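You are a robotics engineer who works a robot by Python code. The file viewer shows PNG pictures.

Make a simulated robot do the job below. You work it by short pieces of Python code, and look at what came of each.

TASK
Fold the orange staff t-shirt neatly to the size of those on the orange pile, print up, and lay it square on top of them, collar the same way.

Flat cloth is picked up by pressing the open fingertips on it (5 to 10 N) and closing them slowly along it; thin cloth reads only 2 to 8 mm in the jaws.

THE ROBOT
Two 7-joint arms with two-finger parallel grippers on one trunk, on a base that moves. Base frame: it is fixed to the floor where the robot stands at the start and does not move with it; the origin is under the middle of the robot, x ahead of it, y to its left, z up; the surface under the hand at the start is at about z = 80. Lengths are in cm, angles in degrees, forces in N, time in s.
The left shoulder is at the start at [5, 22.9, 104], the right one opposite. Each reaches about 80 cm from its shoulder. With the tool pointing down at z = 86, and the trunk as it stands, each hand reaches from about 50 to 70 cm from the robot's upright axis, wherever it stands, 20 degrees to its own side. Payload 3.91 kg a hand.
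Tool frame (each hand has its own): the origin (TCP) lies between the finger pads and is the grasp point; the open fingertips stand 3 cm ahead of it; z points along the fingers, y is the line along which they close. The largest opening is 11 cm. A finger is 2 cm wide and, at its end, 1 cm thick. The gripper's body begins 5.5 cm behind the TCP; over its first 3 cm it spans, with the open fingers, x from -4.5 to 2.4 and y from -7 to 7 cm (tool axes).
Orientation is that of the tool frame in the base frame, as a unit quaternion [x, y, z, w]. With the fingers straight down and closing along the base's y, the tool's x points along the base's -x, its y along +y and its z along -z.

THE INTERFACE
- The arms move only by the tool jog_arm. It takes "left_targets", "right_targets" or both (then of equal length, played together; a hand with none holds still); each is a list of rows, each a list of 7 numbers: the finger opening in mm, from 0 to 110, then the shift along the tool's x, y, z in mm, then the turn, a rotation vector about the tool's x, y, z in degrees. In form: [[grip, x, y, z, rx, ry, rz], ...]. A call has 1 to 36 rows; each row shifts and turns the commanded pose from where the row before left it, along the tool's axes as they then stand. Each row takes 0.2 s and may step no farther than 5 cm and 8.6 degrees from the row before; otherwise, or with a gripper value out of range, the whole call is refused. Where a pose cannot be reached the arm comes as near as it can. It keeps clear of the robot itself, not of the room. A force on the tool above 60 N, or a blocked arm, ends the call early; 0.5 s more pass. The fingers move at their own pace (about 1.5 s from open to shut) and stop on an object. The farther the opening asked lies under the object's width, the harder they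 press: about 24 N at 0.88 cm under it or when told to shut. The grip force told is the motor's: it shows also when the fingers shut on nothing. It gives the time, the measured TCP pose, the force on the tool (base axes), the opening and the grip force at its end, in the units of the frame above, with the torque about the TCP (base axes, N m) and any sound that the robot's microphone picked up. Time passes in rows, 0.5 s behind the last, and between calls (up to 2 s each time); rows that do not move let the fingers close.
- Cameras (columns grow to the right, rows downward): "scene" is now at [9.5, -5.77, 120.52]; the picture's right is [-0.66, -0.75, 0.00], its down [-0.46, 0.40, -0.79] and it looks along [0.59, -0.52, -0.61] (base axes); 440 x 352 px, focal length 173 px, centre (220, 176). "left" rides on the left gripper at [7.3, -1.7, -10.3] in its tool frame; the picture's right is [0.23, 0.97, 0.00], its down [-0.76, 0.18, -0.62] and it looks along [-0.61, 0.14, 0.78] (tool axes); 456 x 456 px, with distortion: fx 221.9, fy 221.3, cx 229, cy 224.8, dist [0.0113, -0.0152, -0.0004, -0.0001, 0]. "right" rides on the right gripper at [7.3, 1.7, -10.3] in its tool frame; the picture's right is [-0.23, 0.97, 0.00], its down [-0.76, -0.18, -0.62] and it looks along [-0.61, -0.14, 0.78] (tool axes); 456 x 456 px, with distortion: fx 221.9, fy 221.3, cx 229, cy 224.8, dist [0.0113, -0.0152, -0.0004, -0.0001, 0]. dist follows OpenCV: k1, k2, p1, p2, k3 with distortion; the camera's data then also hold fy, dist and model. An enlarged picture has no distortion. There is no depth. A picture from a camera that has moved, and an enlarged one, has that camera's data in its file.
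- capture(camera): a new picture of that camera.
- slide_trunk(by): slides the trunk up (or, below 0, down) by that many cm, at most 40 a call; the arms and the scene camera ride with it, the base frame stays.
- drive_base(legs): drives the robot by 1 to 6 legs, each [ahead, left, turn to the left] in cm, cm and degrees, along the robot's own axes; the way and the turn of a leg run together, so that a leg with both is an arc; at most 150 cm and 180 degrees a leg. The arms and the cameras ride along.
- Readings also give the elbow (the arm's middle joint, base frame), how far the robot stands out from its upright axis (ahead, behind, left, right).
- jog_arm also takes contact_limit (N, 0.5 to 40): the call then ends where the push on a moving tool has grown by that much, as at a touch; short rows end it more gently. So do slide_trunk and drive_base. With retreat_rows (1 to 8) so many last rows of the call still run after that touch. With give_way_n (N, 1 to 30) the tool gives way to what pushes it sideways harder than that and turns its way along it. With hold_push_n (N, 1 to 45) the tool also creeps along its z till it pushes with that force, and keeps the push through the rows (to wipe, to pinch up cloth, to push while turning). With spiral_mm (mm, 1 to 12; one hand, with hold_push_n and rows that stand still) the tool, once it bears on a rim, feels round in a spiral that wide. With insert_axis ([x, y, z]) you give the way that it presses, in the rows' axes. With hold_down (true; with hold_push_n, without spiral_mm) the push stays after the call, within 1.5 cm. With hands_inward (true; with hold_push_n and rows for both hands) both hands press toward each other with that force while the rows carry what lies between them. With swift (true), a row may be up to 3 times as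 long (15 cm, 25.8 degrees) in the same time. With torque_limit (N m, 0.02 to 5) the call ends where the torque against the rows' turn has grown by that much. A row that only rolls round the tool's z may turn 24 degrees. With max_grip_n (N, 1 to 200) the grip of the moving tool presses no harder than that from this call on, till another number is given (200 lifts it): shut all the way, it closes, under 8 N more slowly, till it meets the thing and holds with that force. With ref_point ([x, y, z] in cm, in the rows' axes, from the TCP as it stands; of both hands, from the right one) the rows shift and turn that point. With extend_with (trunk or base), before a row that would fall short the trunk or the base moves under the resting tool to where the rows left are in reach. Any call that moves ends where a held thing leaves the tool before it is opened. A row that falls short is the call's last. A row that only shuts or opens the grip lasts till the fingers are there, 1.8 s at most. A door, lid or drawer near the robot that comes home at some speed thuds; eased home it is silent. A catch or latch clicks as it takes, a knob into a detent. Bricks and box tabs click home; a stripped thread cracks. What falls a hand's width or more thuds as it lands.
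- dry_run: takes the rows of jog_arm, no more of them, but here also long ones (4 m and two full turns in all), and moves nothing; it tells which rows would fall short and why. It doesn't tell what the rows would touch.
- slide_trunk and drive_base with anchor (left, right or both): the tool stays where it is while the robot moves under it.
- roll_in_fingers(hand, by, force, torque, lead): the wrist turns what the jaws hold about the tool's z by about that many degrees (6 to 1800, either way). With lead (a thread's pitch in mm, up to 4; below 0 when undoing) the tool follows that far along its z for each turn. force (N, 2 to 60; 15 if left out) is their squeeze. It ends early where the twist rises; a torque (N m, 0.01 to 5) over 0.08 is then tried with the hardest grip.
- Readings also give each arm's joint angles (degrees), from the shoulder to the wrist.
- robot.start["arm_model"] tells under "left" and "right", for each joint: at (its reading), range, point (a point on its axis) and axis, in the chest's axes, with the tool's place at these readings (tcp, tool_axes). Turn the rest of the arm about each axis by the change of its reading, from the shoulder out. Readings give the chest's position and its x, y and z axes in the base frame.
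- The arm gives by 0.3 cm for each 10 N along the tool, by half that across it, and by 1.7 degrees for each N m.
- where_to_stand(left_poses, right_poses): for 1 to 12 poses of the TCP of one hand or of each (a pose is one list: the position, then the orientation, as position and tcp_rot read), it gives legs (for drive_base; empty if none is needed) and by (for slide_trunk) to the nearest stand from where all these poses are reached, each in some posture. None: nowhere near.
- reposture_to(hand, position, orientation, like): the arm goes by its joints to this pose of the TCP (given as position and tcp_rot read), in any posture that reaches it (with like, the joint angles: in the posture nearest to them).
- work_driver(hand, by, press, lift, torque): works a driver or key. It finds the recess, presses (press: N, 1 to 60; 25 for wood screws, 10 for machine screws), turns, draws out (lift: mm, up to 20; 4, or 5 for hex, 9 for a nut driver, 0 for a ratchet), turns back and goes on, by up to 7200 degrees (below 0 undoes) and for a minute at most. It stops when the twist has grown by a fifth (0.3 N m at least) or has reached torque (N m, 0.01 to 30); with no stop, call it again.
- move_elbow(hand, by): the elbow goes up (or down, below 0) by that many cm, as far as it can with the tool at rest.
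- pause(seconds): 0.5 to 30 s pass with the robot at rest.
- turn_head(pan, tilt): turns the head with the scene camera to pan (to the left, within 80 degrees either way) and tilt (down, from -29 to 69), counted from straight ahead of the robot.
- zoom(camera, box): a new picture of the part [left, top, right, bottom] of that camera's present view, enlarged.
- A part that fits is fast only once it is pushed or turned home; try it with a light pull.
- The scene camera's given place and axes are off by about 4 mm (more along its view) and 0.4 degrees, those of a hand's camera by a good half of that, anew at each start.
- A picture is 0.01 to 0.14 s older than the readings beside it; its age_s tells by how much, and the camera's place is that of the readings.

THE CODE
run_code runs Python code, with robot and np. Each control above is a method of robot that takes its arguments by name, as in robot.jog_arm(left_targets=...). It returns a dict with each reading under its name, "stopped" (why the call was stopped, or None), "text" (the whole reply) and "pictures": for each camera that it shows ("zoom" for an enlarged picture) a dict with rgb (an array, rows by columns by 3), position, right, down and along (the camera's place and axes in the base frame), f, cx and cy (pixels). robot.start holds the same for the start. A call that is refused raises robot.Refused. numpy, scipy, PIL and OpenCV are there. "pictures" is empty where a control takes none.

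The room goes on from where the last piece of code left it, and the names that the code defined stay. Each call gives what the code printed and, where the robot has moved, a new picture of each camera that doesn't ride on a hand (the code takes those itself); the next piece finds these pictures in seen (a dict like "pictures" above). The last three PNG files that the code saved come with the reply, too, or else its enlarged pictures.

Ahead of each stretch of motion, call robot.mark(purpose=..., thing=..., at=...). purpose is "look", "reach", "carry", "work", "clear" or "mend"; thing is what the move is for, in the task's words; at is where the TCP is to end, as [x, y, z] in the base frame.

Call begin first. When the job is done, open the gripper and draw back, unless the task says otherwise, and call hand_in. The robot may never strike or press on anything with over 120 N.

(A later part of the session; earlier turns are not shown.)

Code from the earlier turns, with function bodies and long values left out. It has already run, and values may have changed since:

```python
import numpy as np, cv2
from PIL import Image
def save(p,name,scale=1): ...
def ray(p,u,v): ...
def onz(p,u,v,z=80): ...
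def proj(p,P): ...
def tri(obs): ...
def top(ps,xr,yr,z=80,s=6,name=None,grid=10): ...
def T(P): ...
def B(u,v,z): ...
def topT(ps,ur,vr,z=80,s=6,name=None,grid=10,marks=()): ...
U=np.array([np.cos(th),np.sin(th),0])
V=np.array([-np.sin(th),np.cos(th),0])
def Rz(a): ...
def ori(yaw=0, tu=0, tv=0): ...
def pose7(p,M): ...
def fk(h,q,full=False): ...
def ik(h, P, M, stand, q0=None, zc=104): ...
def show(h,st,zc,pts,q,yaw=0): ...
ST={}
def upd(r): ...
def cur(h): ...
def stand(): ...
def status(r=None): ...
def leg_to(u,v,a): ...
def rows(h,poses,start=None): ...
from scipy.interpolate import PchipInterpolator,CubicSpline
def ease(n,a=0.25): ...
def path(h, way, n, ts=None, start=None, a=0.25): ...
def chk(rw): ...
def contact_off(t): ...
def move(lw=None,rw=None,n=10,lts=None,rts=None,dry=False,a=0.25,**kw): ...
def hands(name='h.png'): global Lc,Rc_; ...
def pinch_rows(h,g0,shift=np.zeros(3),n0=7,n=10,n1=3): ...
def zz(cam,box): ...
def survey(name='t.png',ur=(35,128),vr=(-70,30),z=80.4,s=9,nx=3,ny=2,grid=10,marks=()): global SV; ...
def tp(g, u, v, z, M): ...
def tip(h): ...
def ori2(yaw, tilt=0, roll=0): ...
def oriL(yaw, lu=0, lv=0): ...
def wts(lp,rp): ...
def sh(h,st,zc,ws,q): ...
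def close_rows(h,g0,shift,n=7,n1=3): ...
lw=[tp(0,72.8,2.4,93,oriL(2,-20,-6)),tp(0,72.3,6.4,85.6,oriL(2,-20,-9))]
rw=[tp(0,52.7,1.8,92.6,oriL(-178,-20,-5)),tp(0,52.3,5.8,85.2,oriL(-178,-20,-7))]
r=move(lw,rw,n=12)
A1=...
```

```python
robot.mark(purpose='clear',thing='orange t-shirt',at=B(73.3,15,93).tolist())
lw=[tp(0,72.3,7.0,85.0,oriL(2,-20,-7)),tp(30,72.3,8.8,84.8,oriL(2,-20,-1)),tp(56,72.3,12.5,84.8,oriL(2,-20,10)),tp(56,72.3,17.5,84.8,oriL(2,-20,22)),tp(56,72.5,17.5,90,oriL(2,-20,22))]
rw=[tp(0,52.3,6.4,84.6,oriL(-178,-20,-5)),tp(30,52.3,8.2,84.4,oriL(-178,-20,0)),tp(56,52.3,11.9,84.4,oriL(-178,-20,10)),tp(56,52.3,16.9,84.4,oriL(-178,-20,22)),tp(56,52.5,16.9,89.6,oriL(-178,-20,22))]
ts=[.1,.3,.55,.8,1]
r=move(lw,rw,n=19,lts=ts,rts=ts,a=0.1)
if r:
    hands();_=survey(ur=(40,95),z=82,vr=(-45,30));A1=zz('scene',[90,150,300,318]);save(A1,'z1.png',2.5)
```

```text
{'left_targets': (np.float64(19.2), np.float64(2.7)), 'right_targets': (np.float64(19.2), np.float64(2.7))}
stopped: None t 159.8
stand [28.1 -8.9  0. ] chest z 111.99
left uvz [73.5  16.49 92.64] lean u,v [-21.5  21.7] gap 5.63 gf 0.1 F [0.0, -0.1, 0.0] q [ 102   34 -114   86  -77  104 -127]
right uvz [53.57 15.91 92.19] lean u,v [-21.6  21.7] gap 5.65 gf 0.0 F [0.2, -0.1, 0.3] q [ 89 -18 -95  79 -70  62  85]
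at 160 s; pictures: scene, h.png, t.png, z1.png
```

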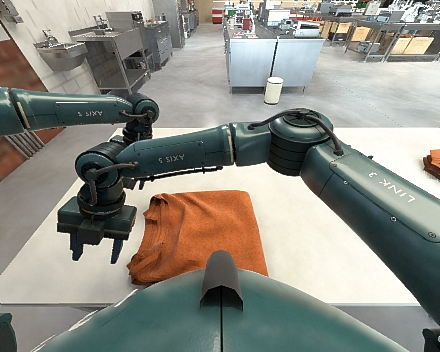

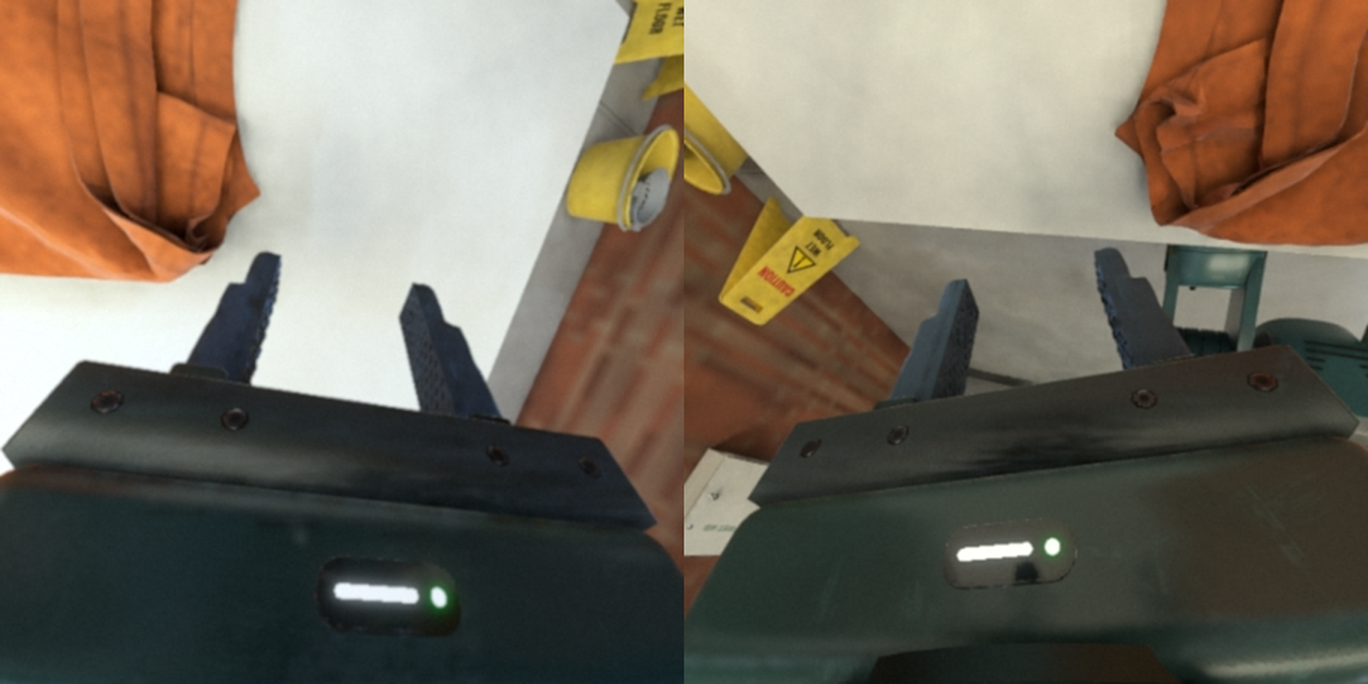

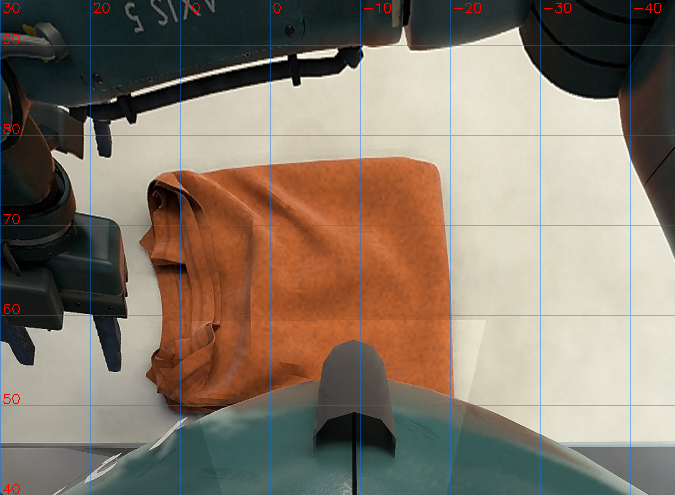

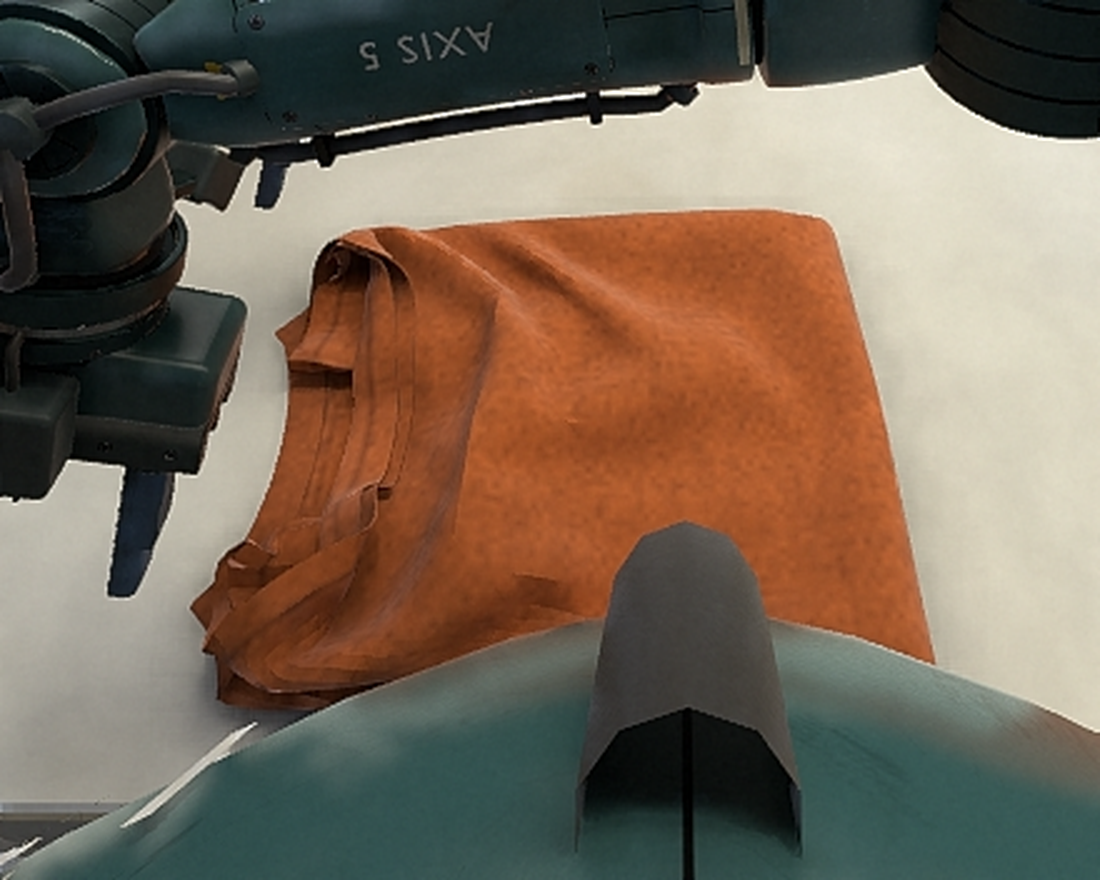

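```python
def pair(c_u,c_v,z,ang,lv=0,half=10.0,lu=-20,g=0,dz=0.45):
    # both hands as one rigid handle, turned by ang (CCW) about the vertical through their middle
    Rr=Rz(ang);c=B(c_u,c_v,z);out=[]
    for sgn,yaw,d in ((1,0,0),(-1,-180,-dz)):
        M=Rr@oriL(yaw,lu,lv);P=c+Rr@(sgn*half*U)+np.array([0,0,d])
        out.append((g,P-3*M[:,2],M))
    return out
seq=[(63.3,-18,81.5,3,20),(63.3,-17,100,3,10)]
ql=ST['left_joint angles'];qr=ST['right_joint angles']
ql=sh('left',(28,-22,0),112,[pair(*s)[0] for s in seq],ql);qr=sh('right',(28,-22,0),112,[pair(*s)[1] for s in seq],qr)
seq=[(63.3,-17,114,3,10),(65,-19,116.5,30,5),(70,-22,117.5,60,0),(74,-24,118,90,0),(77,-25,119,120,-3),(79.5,-23,120,150,-8),(80.7,-17,121.5,180,-15)]
ql=sh('left',(28,-22,0),126,[pair(*s)[0] for s in seq],ql);qr=sh('right',(28,-22,0),126,[pair(*s)[1] for s in seq],qr)
A1=zz('scene',[115,180,215,290]);save(A1,'z1.png',2.5)
```

```text
left (28, -22, 0) 112 [ 74. -18.  84.] [  88   -1 -110   57  -73   99 -117] 0.0 0.0 elb [36. 21. -2.] wr [ 53.  -2. -11.]
  left (28, -22, 0) 112 [ 74. -17. 103.] [ 105   10  -98   68  -62  109 -116] 0.0 0.0 elb [35. 26.  8.] wr [53.  2.  8.]
  right (28, -22, 0) 112 [ 54. -19.  84.] [  86   20 -108  115  -79   55   80] 0.0 0.0 elb [ 35. -32.  -3.] wr [ 33.  -3. -12.]
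  right (28, -22, 0) 112 [ 54. -18. 102.] [106  15 -91 111 -54  77  89] 0.0 0.0 elb [ 34. -29.   9.] wr [33.  1.  8.]
  left (28, -22, 0) 126 [ 74. -17. 117.] [ 105   10  -98   68  -62  109 -116] 0.0 0.0 elb [35. 26.  8.] wr [53.  2.  8.]
  left (28, -22, 0) 126 [ 75. -14. 119.] [107  22 -97  75 -55 101 -94] 0.0 0.0 elb [33. 33.  8.] wr [53. 10. 11.]
  left (28, -22, 0) 126 [ 76. -12. 120.] [110  32 -97  84 -55  87 -68] 0.0 0.0 elb [31. 38.  9.] wr [51. 15. 12.]
  left (28, -22, 0) 126 [ 74. -13. 121.] [ 116   37 -101   97  -59   75  -33] 0.0 0.0 elb [29. 40. 11.] wr [46. 16. 13.]
  left (28, -22, 0) 126 [ 71. -16. 122.] [ 125   35 -106  109  -68   67   10] 0.0 0.0 elb [27. 39. 15.] wr [39. 12. 14.]
  left (28, -22, 0) 126 [ 70. -18. 123.] [ 135   23 -111  112  -73   69   51] 0.0 0.0 elb [26. 33. 20.] wr [35.  5. 14.]
  left (28, -22, 0) 126 [ 70. -18. 124.] [ 141   11 -115  103  -66   81   75] 0.0 0.0 elb [25. 27. 23.] wr [35. -0. 15.]
  right (28, -22, 0) 126 [ 54. -18. 116.] [106  15 -91 111 -54  77  89] 0.0 0.0 elb [ 34. -29.   9.] wr [33.  1.  8.]
  right (28, -22, 0) 126 [ 57. -24. 119.] [107  16 -88 106 -52  98  61] 0.0 0.0 elb [ 34. -30.   9.] wr [36.  0. 11.]
  right (28, -22, 0) 126 [ 66. -30. 120.] [108  19 -90  98 -65 112  21] 0.0 0.0 elb [ 33. -31.   9.] wr [41. -2. 12.]
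  right (28, -22, 0) 126 [ 74. -33. 120.] [109  20 -94  88 -80 112 -23] 0.0 0.0 elb [ 33. -32.  10.] wr [46. -4. 12.]
  right (28, -22, 0) 126 [ 81. -33. 121.] [110  19 -95  80 -91 102 -61] 0.0 0.0 elb [ 33. -31.  10.] wr [49. -6. 13.]
  right (28, -22, 0) 126 [ 87. -28. 122.] [108  14 -92  69 -94  89 -93] 0.0 0.0 elb [ 34. -28.   9.] wr [52. -5. 14.]
  right (28, -22, 0) 126 [ 90. -18. 124.] [ 104    1  -85   50  -89   79 -127] 0.0 0.0 elb [ 35. -21.   8.] wr [55. -0. 15.]
at 160 s; pictures: z1.png
```

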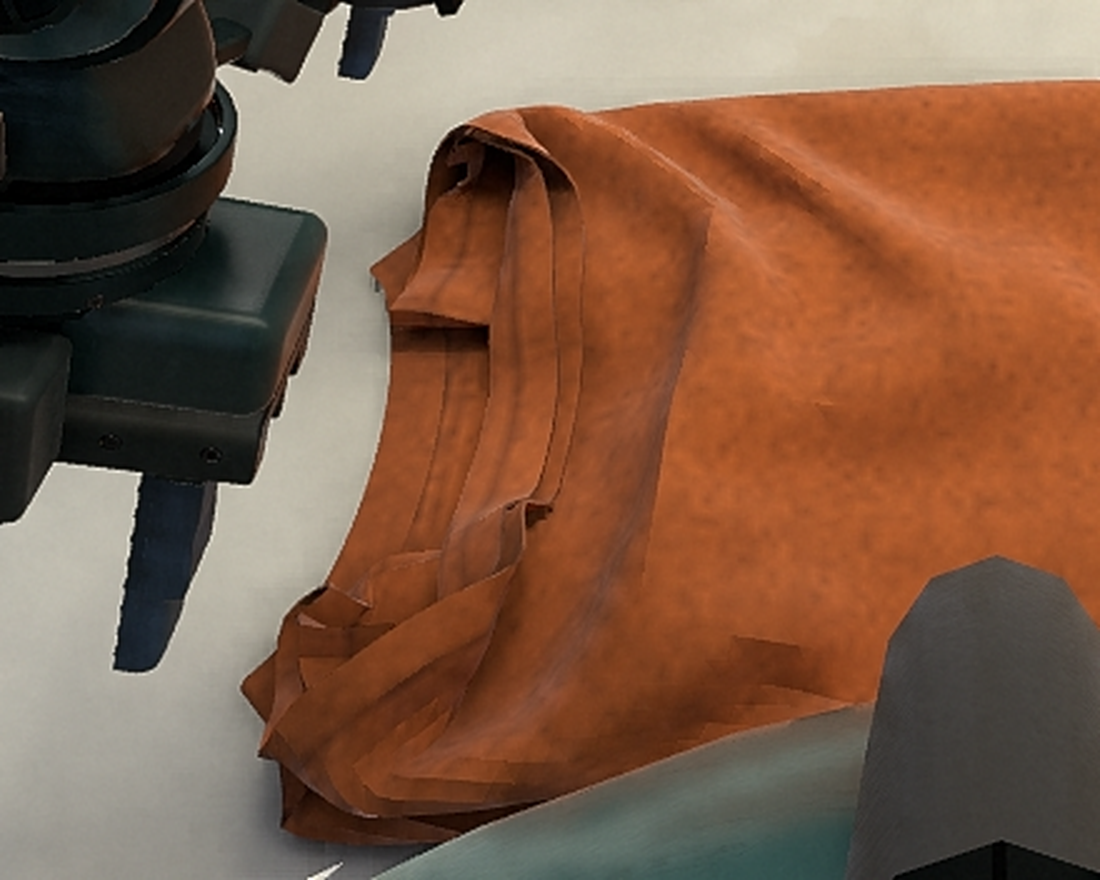

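```python
robot.mark(purpose='reach',thing='fold of the folded orange t-shirt',at=B(74.3,-18.5,84).tolist())
r=robot.drive_base(legs=[leg_to(28,-22,0)]);status(r)
a1=pair(63.3,-13,89.5,3,20,g=50);a2=pair(63.3,-19.3,86.5,3,20,g=50)
r=move([a1[0],a2[0]],[a1[1],a2[1]],n=11)
if r:
    hands();_=survey(ur=(40,95),z=82,vr=(-45,30))
    a=topT([Lc],(46,82),(-28,-4),z=82.0,s=20,grid=5);b=topT([Rc_],(46,82),(-28,-4),z=81.5,s=20,grid=5)
    Image.fromarray(np.hstack([a,b])).save('z1.png')
```

```text
stopped: None t 161.8
stand [ 27.9 -21.9   0. ] chest z 111.99
left uvz [73.45  3.41 92.6 ] lean u,v [-21.5  21.7] gap 5.63 gf 0.0 F [0.1, -0.2, 0.1] q [ 102   34 -114   86  -77  104 -127]
right uvz [53.54  2.85 92.15] lean u,v [-21.6  21.7] gap 5.65 gf 0.0 F [0.1, -0.2, 0.5] q [ 89 -18 -95  79 -70  62  85]
{'left_targets': (np.float64(27.2), np.float64(0.4)), 'right_targets': (np.float64(27.7), np.float64(0.4))}
stopped: None t 164.4
stand [ 27.9 -21.9   0. ] chest z 111.95
left uvz [ 74.36 -19.71  89.16] lean u,v [-22.   19.1] gap 5.05 gf 0.1 F [0.1, -0.1, 0.1] q [  92   -2 -108   58  -70  103 -116]
right uvz [ 54.36 -20.7   88.7 ] lean u,v [-21.9  18.8] gap 5.05 gf 0.1 F [0.1, -0.3, 0.3] q [  89   24 -102  119  -75   61   81]
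at 164 s; pictures: scene, h.png, t.png, z1.png
```

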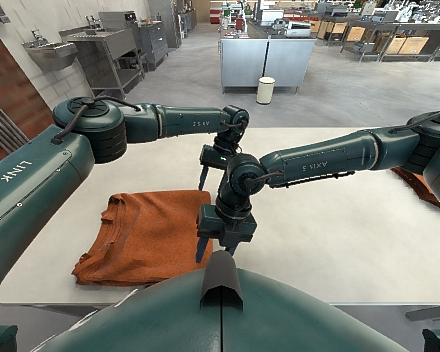

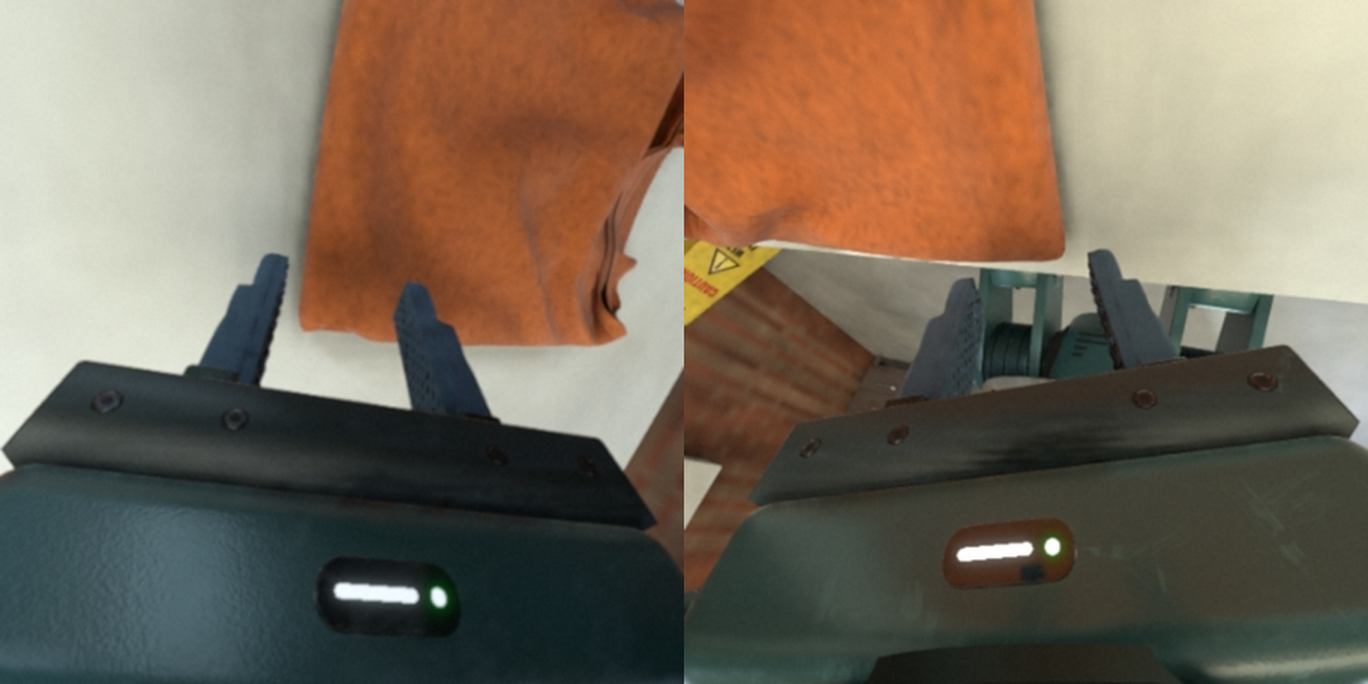

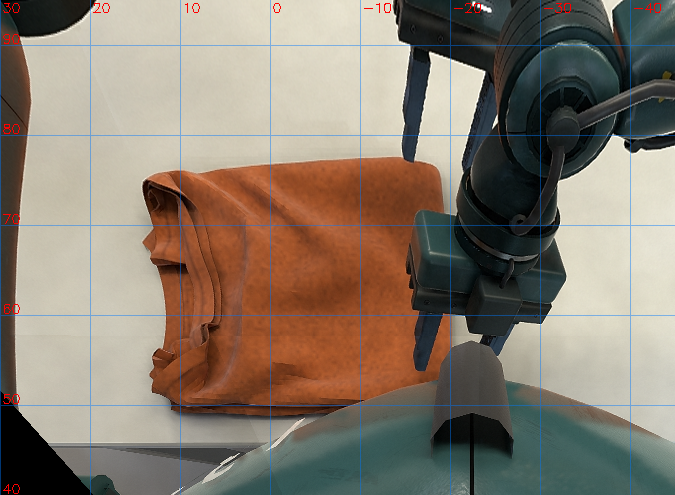

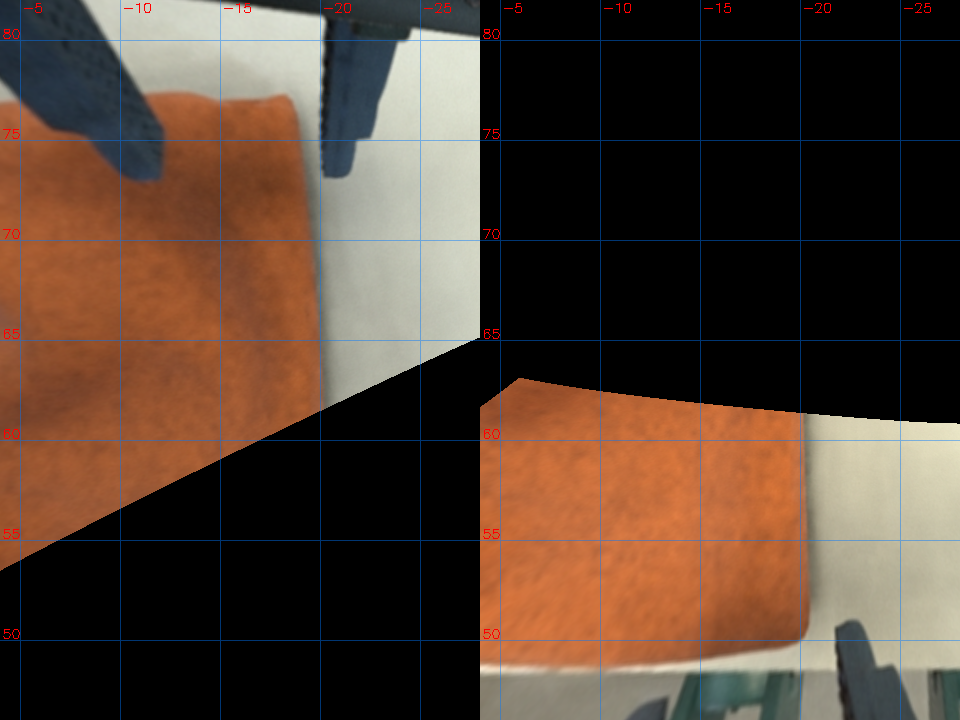

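```python
a2=pair(63.5,-18.7,82.3,3.3,20,g=48,half=10.1)
r=move([a2[0]],[a2[1]],n=6)
if r:
    r=robot.jog_arm(left_targets=pinch_rows('left',48,1.5*V,n0=7,n=9,n1=3),right_targets=pinch_rows('right',48,1.5*V,n0=7,n=9,n1=3),hold_push_n=6);status(r)
    print(tip('left'),tip('right'))
    a=zz('left',[130,70,350,290]);b=zz('right',[110,70,330,290])
    Image.fromarray(np.hstack([a['rgb'],b['rgb']])).resize((1368,684),Image.LANCZOS).save('h.png')
    A1=zz('scene',[60,150,270,318]);save(A1,'z1.png',2.5)
```

```text
{'left_targets': (np.float64(8.6), np.float64(0.1)), 'right_targets': (np.float64(8.5), np.float64(0.1))}
stopped: None t 166.2
stand [ 27.9 -21.9   0. ] chest z 111.95
left uvz [ 74.63 -19.06  84.9 ] lean u,v [-22.  19.] gap 4.73 gf 0.1 F [0.2, -0.3, 0.3] q [  88   -2 -110   55  -72  100 -118]
right uvz [ 54.51 -20.25  84.45] lean u,v [-22.4  18.9] gap 4.76 gf 0.1 F [-0.2, 0.0, 0.5] q [  84   22 -105  115  -79   58   79]
stopped: None t 170.2
stand [ 27.9 -21.9   0. ] chest z 111.96
left uvz [ 74.14 -17.15  83.99] lean u,v [-22.5  18.5] gap 0.84 gf 6.4 F [-0.8, -1.3, 5.6] q [  88    2 -110   60  -73   98 -117]
right uvz [ 54.08 -18.25  83.47] lean u,v [-22.2  18.9] gap 0.87 gf 7.8 F [-0.1, -1.7, 5.4] q [  83   18 -106  113  -81   57   81]
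[ 73.03942897 -16.26464085  81.34207979] [ 53.0022481  -17.34035677  80.82220036]
at 170 s; pictures: scene, h.png, z1.png
```

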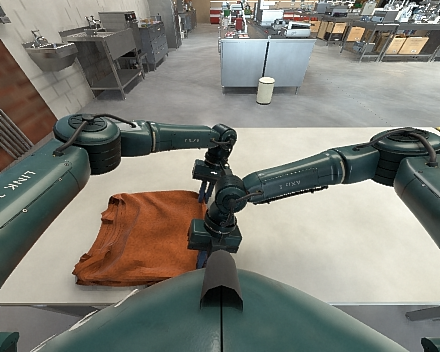

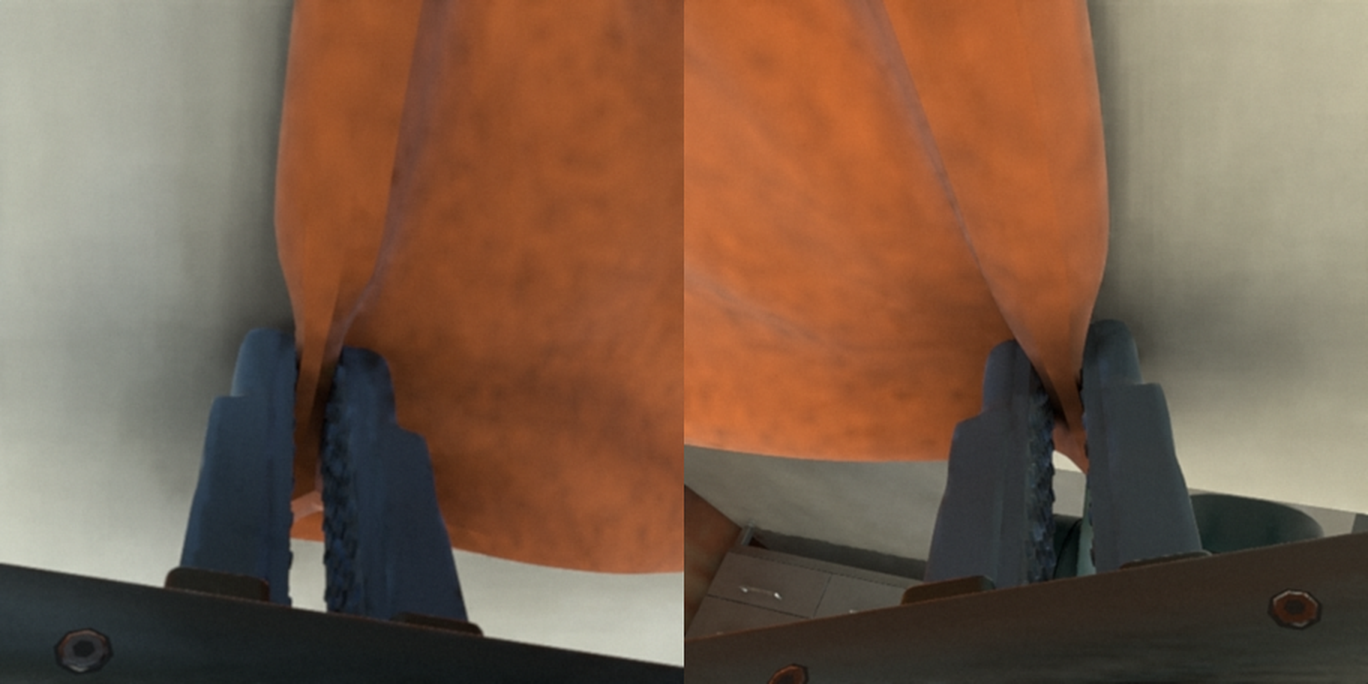

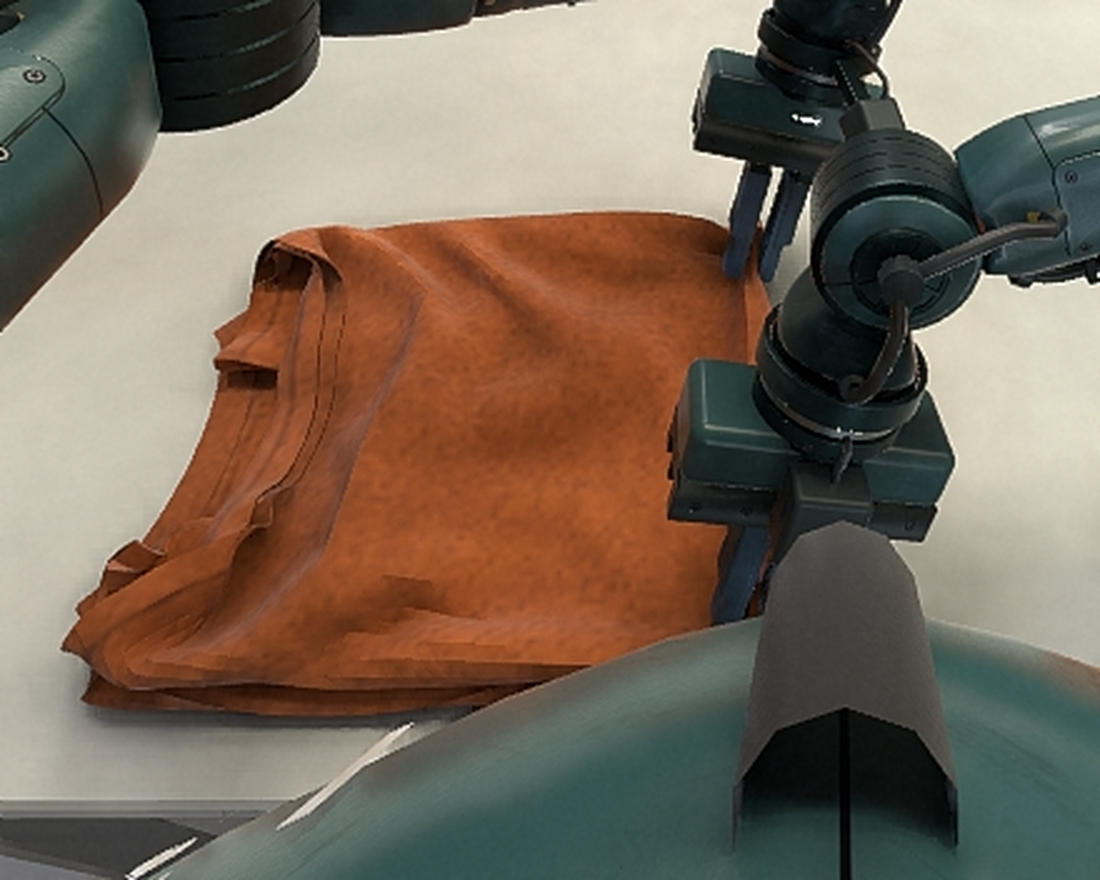

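```python
robot.mark(purpose='carry',thing='folded orange t-shirt',at=B(69.5,-122,92).tolist())
a1=pair(63.2,-15.5,88,3.2,20,half=10.05,dz=0.5);a2=pair(63.8,-13,100,3.2,10,half=10.05,dz=0.5)
r=move([a1[0],a2[0]],[a1[1],a2[1]],n=13)
if r:
    r=robot.slide_trunk(by=15);status(r)
    hands();A1=zz('scene',[90,130,330,322]);save(A1,'z1.png',2.5)
```

```text
{'left_targets': (np.float64(18.1), np.float64(1.4)), 'right_targets': (np.float64(18.1), np.float64(1.4))}
stopped: None t 173.3
stand [ 27.9 -21.9   0. ] chest z 111.99
left uvz [ 74.81 -12.8  102.5 ] lean u,v [-20.6   9. ] gap 0.81 gf 5.4 F [-0.4, 0.1, -0.6] q [ 110   15 -107   71  -57  105 -122]
right uvz [ 54.76 -14.03 102.14] lean u,v [-20.6   8.9] gap 0.81 gf 5.4 F [0.7, -0.3, -0.3] q [103   7 -88 103 -57  80  90]
stopped: None t 175.8
stand [ 27.9 -21.9   0. ] chest z 127.08
left uvz [ 74.86 -12.84 117.37] lean u,v [-20.6   9.1] gap 0.81 gf 5.6 F [-0.3, 0.2, -0.8] q [ 109   15 -107   71  -58  105 -122]
right uvz [ 54.81 -14.01 117.09] lean u,v [-20.7   9. ] gap 0.81 gf 5.9 F [0.7, -0.4, -0.1] q [103   7 -88 103 -57  80  90]
at 177 s; pictures: scene, h.png, z1.png
```

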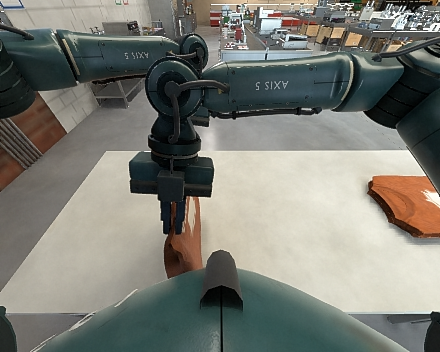

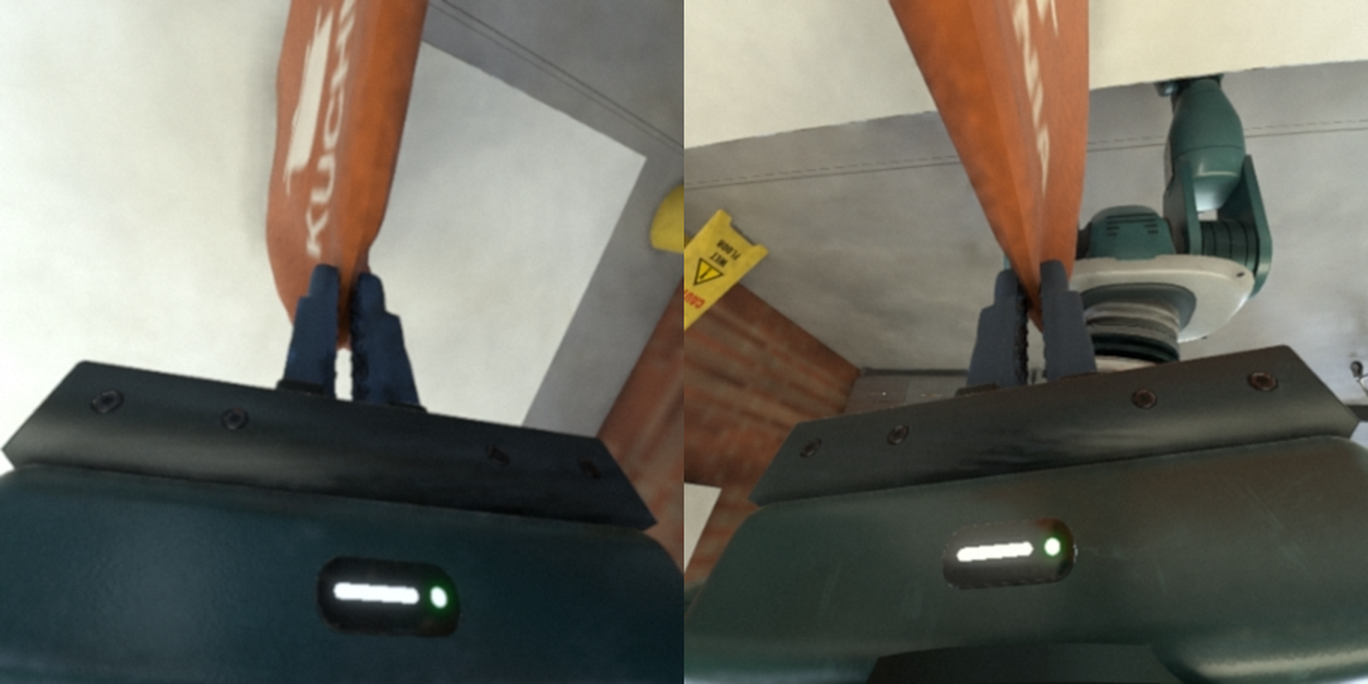

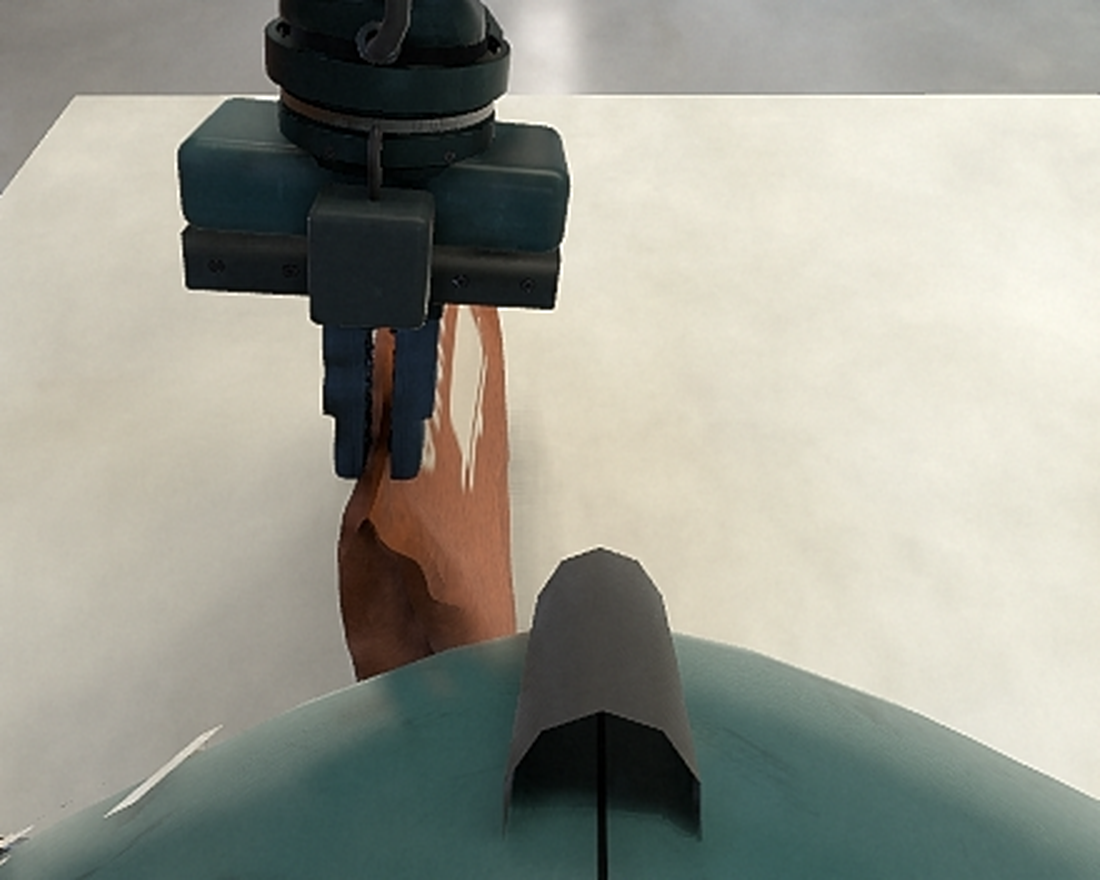

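```python
def handle_move(keys,n,ts=None,a=0.25,dry=False,g=None,**kw):
    # keys: rows of (u,v,z,ang,lv,lu); the first is the present state
    K=np.array(keys,float);ts=np.linspace(0,1,len(K)) if ts is None else np.r_[0,ts]
    s=np.clip(ease(n,a),0,1);Q=PchipInterpolator(ts,K)(s)
    G=np.zeros(n) if g is None else np.interp(s,ts,g)
    W=[pair(q[0],q[1],q[2],q[3],q[4],half=HALF,lu=q[5],g=gg,dz=0.4) for q,gg in zip(Q,G)]
    args=dict(left_targets=rows('left',[w[0] for w in W]),right_targets=rows('right',[w[1] for w in W]))
    print({k:chk(v) for k,v in args.items()})
    d=robot.dry_run(**args)['text']
    if dry or not d.startswith('every row is in reach'):
        print('DRY:',d);return None
    r=robot.jog_arm(**args,**kw);status(r);return r
HALF=10.05
print(tip('left'),tip('right'))
full=[(63.8,-13,114.7,3.2,10,-20),(65.5,-17,117,32,5,-20),(70,-21,118.5,62,0,-20),(74,-23,119.5,92,0,-20),(77,-24,120.5,122,-3,-20),(79.5,-22,121.3,152,-8,-20),(80.8,-15,121.8,182,-15,-20)]
handle_move(full,34,dry=True,a=0.15)
r=handle_move(full[:4],16,a=0.2)
if r:
    hands();A1=zz('scene',[130,130,330,290]);save(A1,'z1.png',2.5)
```

```text
[ 73.8166098  -12.39732994 114.5924343 ] [ 53.75636971 -13.57456351 114.3144951 ]
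{'left_targets': (np.float64(8.5), np.float64(6.1)), 'right_targets': (np.float64(23.1), np.float64(6.1))}
DRY: every row is in reach
{'left_targets': (np.float64(6.2), np.float64(6.7)), 'right_targets': (np.float64(24.5), np.float64(6.7))}
stopped: None t 180.3
stand [ 27.9 -21.9   0. ] chest z 127.02
left uvz [ 73.61 -11.96 122.42] lean u,v [  0.8 -20.2] gap 0.75 gf 4.5 F [0.4, -0.5, -1.1] q [ 125   37 -113   98  -51   70  -36]
right uvz [ 74.29 -32.03 121.91] lean u,v [  0.6 -20.3] gap 0.78 gf 4.6 F [0.3, 0.5, -0.7] q [ 121   15 -109   85  -69  102  -29]
at 181 s; pictures: scene, h.png, z1.png
```

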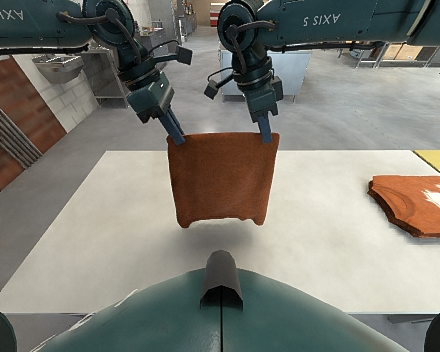

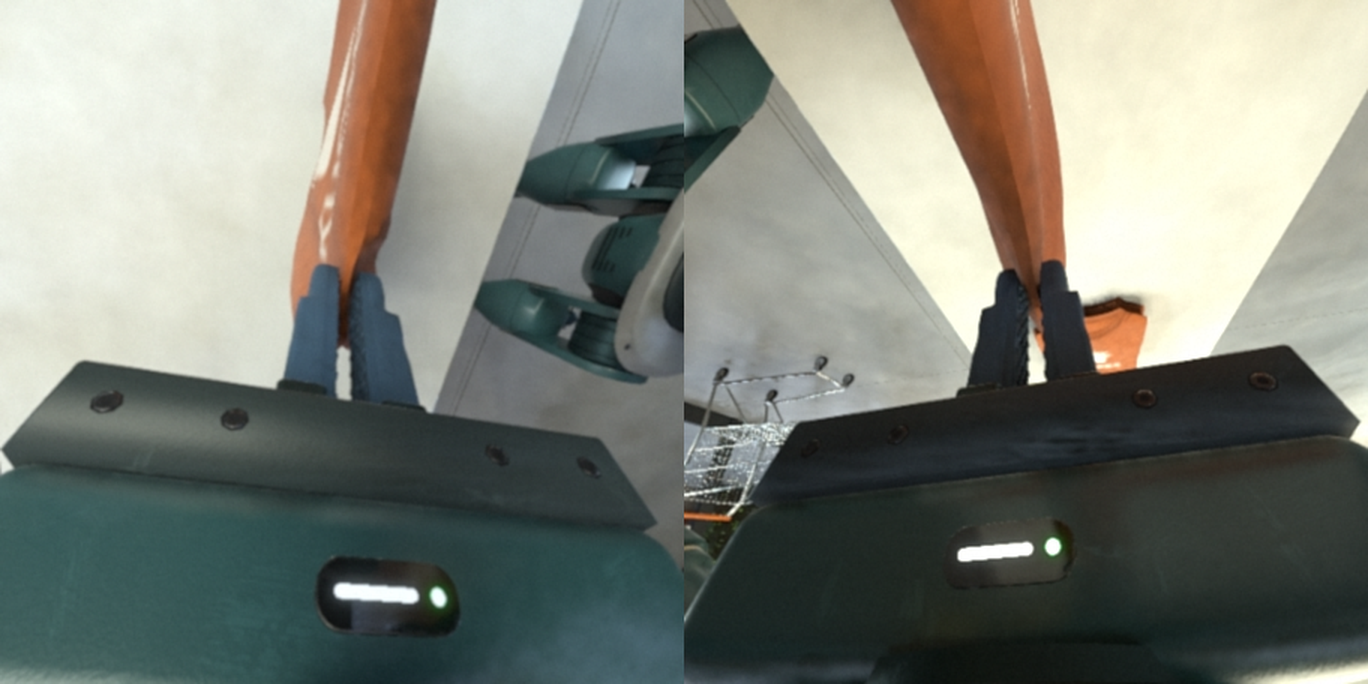

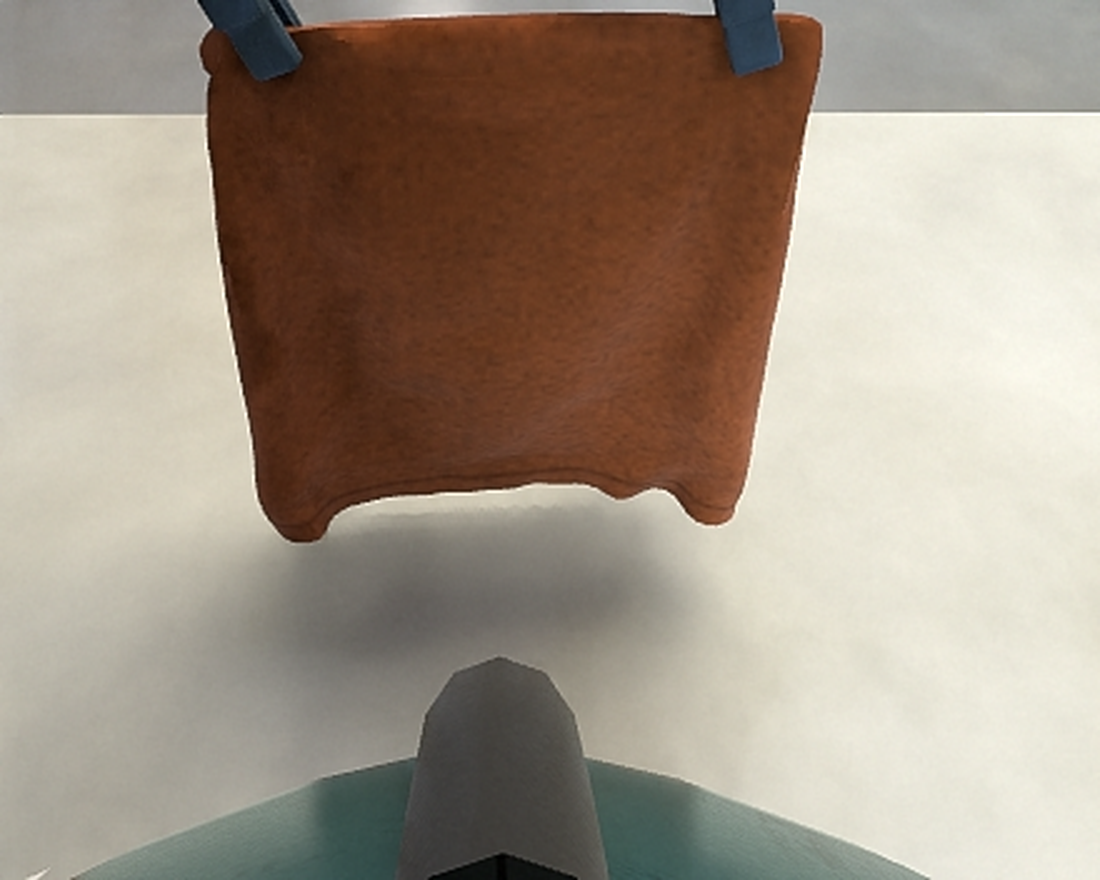

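```python
def onu(p,x,y,u):
    o,d=ray(p,x,y);return T(o+d*(u-o@U)/(d@U))
for n,(x,y,u) in dict(TL=(203,40,73.6),TR=(822,22,74.4),top=(520,14,74),ML=(218,250,73),MR=(781,250,73.5),BL=(257,490,71),BR=(746,480,71.5),cL=(298,541,69),cR=(712,524,69.5),mid=(520,486,71.5)).items():
    print(n,np.round(onu(A1,x/2.5,y/2.5,u),1))
print(tip('left'),tip('right'))
P7=zz('scene',[350,165,440,245]);save(P7,'z1.png',2.5)
```

```text
TL [ 73.6  -9.8 120.4]
TR [ 74.4 -36.  120.8]
top [ 74.  -23.2 121.4]
ML [ 73.   -8.1 108.5]
MR [ 73.5 -36.8 108. ]
BL [71. -7. 89.]
BR [ 71.5 -38.1  89.3]
cL [69.  -9.5 86.2]
cR [ 69.5 -35.9  87.4]
mid [ 71.5 -23.7  88.6]
[ 73.64866486 -12.99928156 119.60479707] [ 74.32533781 -33.07589164 119.09734957]
at 182 s; pictures: z1.png
```

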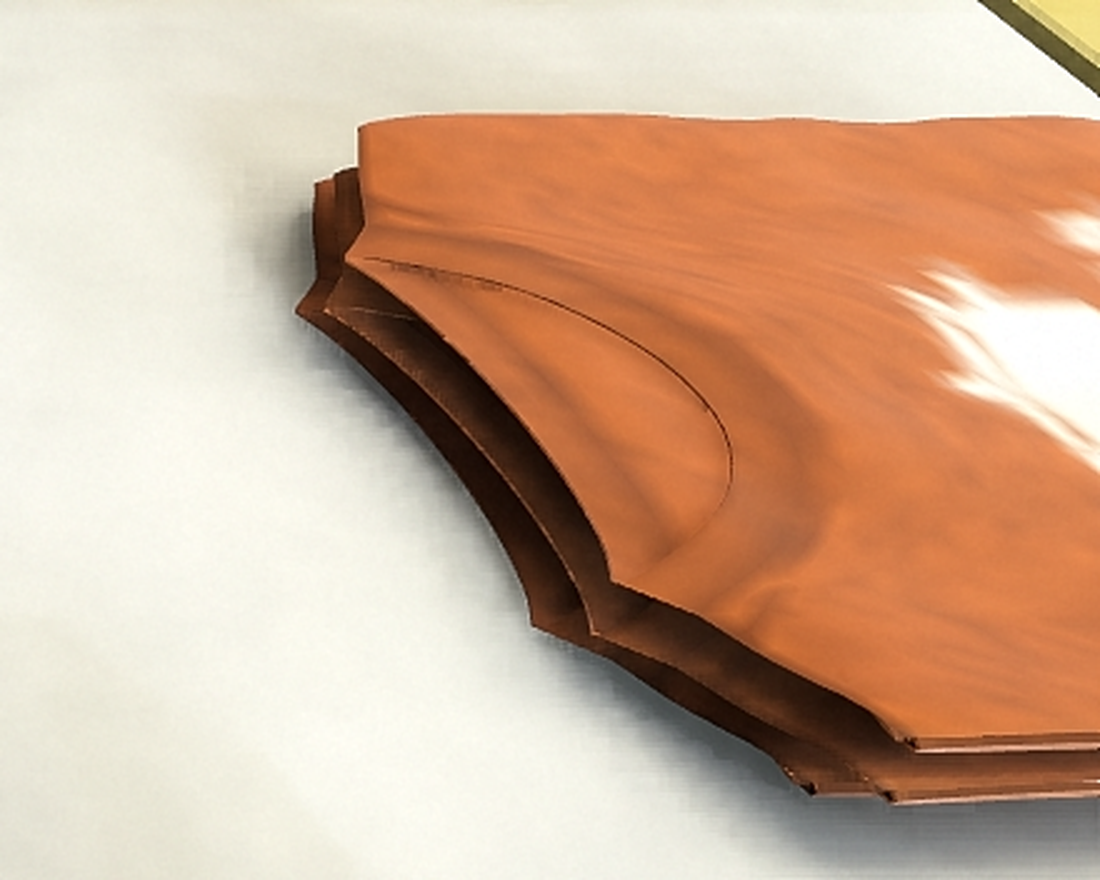

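```python
r=handle_move([(74,-23,119.5,92,0,-20),(77,-24,120.2,122,-3,-20),(79.5,-22,120.6,152,-8,-20),(80.8,-16,120.8,182,-13,-20)],16,a=0.2)
if r:
    r=robot.drive_base(legs=[leg_to(27.8,-86,0)]);status(r);print(tip('left'),tip('right'))
    hands();_=survey(ur=(55,110),z=86,vr=(-135,-65),s=13,grid=5);A1=zz('scene',[130,130,370,322]);save(A1,'z1.png',2.5)
```

```text
{'left_targets': (np.float64(8.6), np.float64(6.7)), 'right_targets': (np.float64(23.8), np.float64(6.7))}
stopped: None t 185.5
stand [ 27.9 -21.9   0. ] chest z 126.99
left uvz [ 69.73 -17.06 123.51] lean u,v [20.1 14. ] gap 0.72 gf 3.9 F [0.6, -0.4, -1.4] q [ 147    7 -126  105  -59   70   74]
right uvz [ 89.9  -16.37 123.2 ] lean u,v [20.3 13.8] gap 0.75 gf 4.4 F [-0.5, 0.4, -0.3] q [ 106   -3  -94   45  -81   75 -131]
stopped: None t 191.8
stand [ 27.4 -87.3   0.1] chest z 126.98
left uvz [ 69.56 -82.25 123.53] lean u,v [20.1 13.9] gap 0.72 gf 4.2 F [0.7, -0.3, -1.1] q [ 147    8 -126  105  -59   70   74]
right uvz [ 89.66 -81.62 123.2 ] lean u,v [20.3 13.8] gap 0.75 gf 3.5 F [-0.5, 0.3, -0.6] q [ 106   -3  -94   45  -81   75 -131]
[ 70.56237178 -81.57335416 120.78617932] [ 90.67332149 -80.94233139 120.45786335]
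at 194 s; pictures: scene, h.png, t.png, z1.png
```

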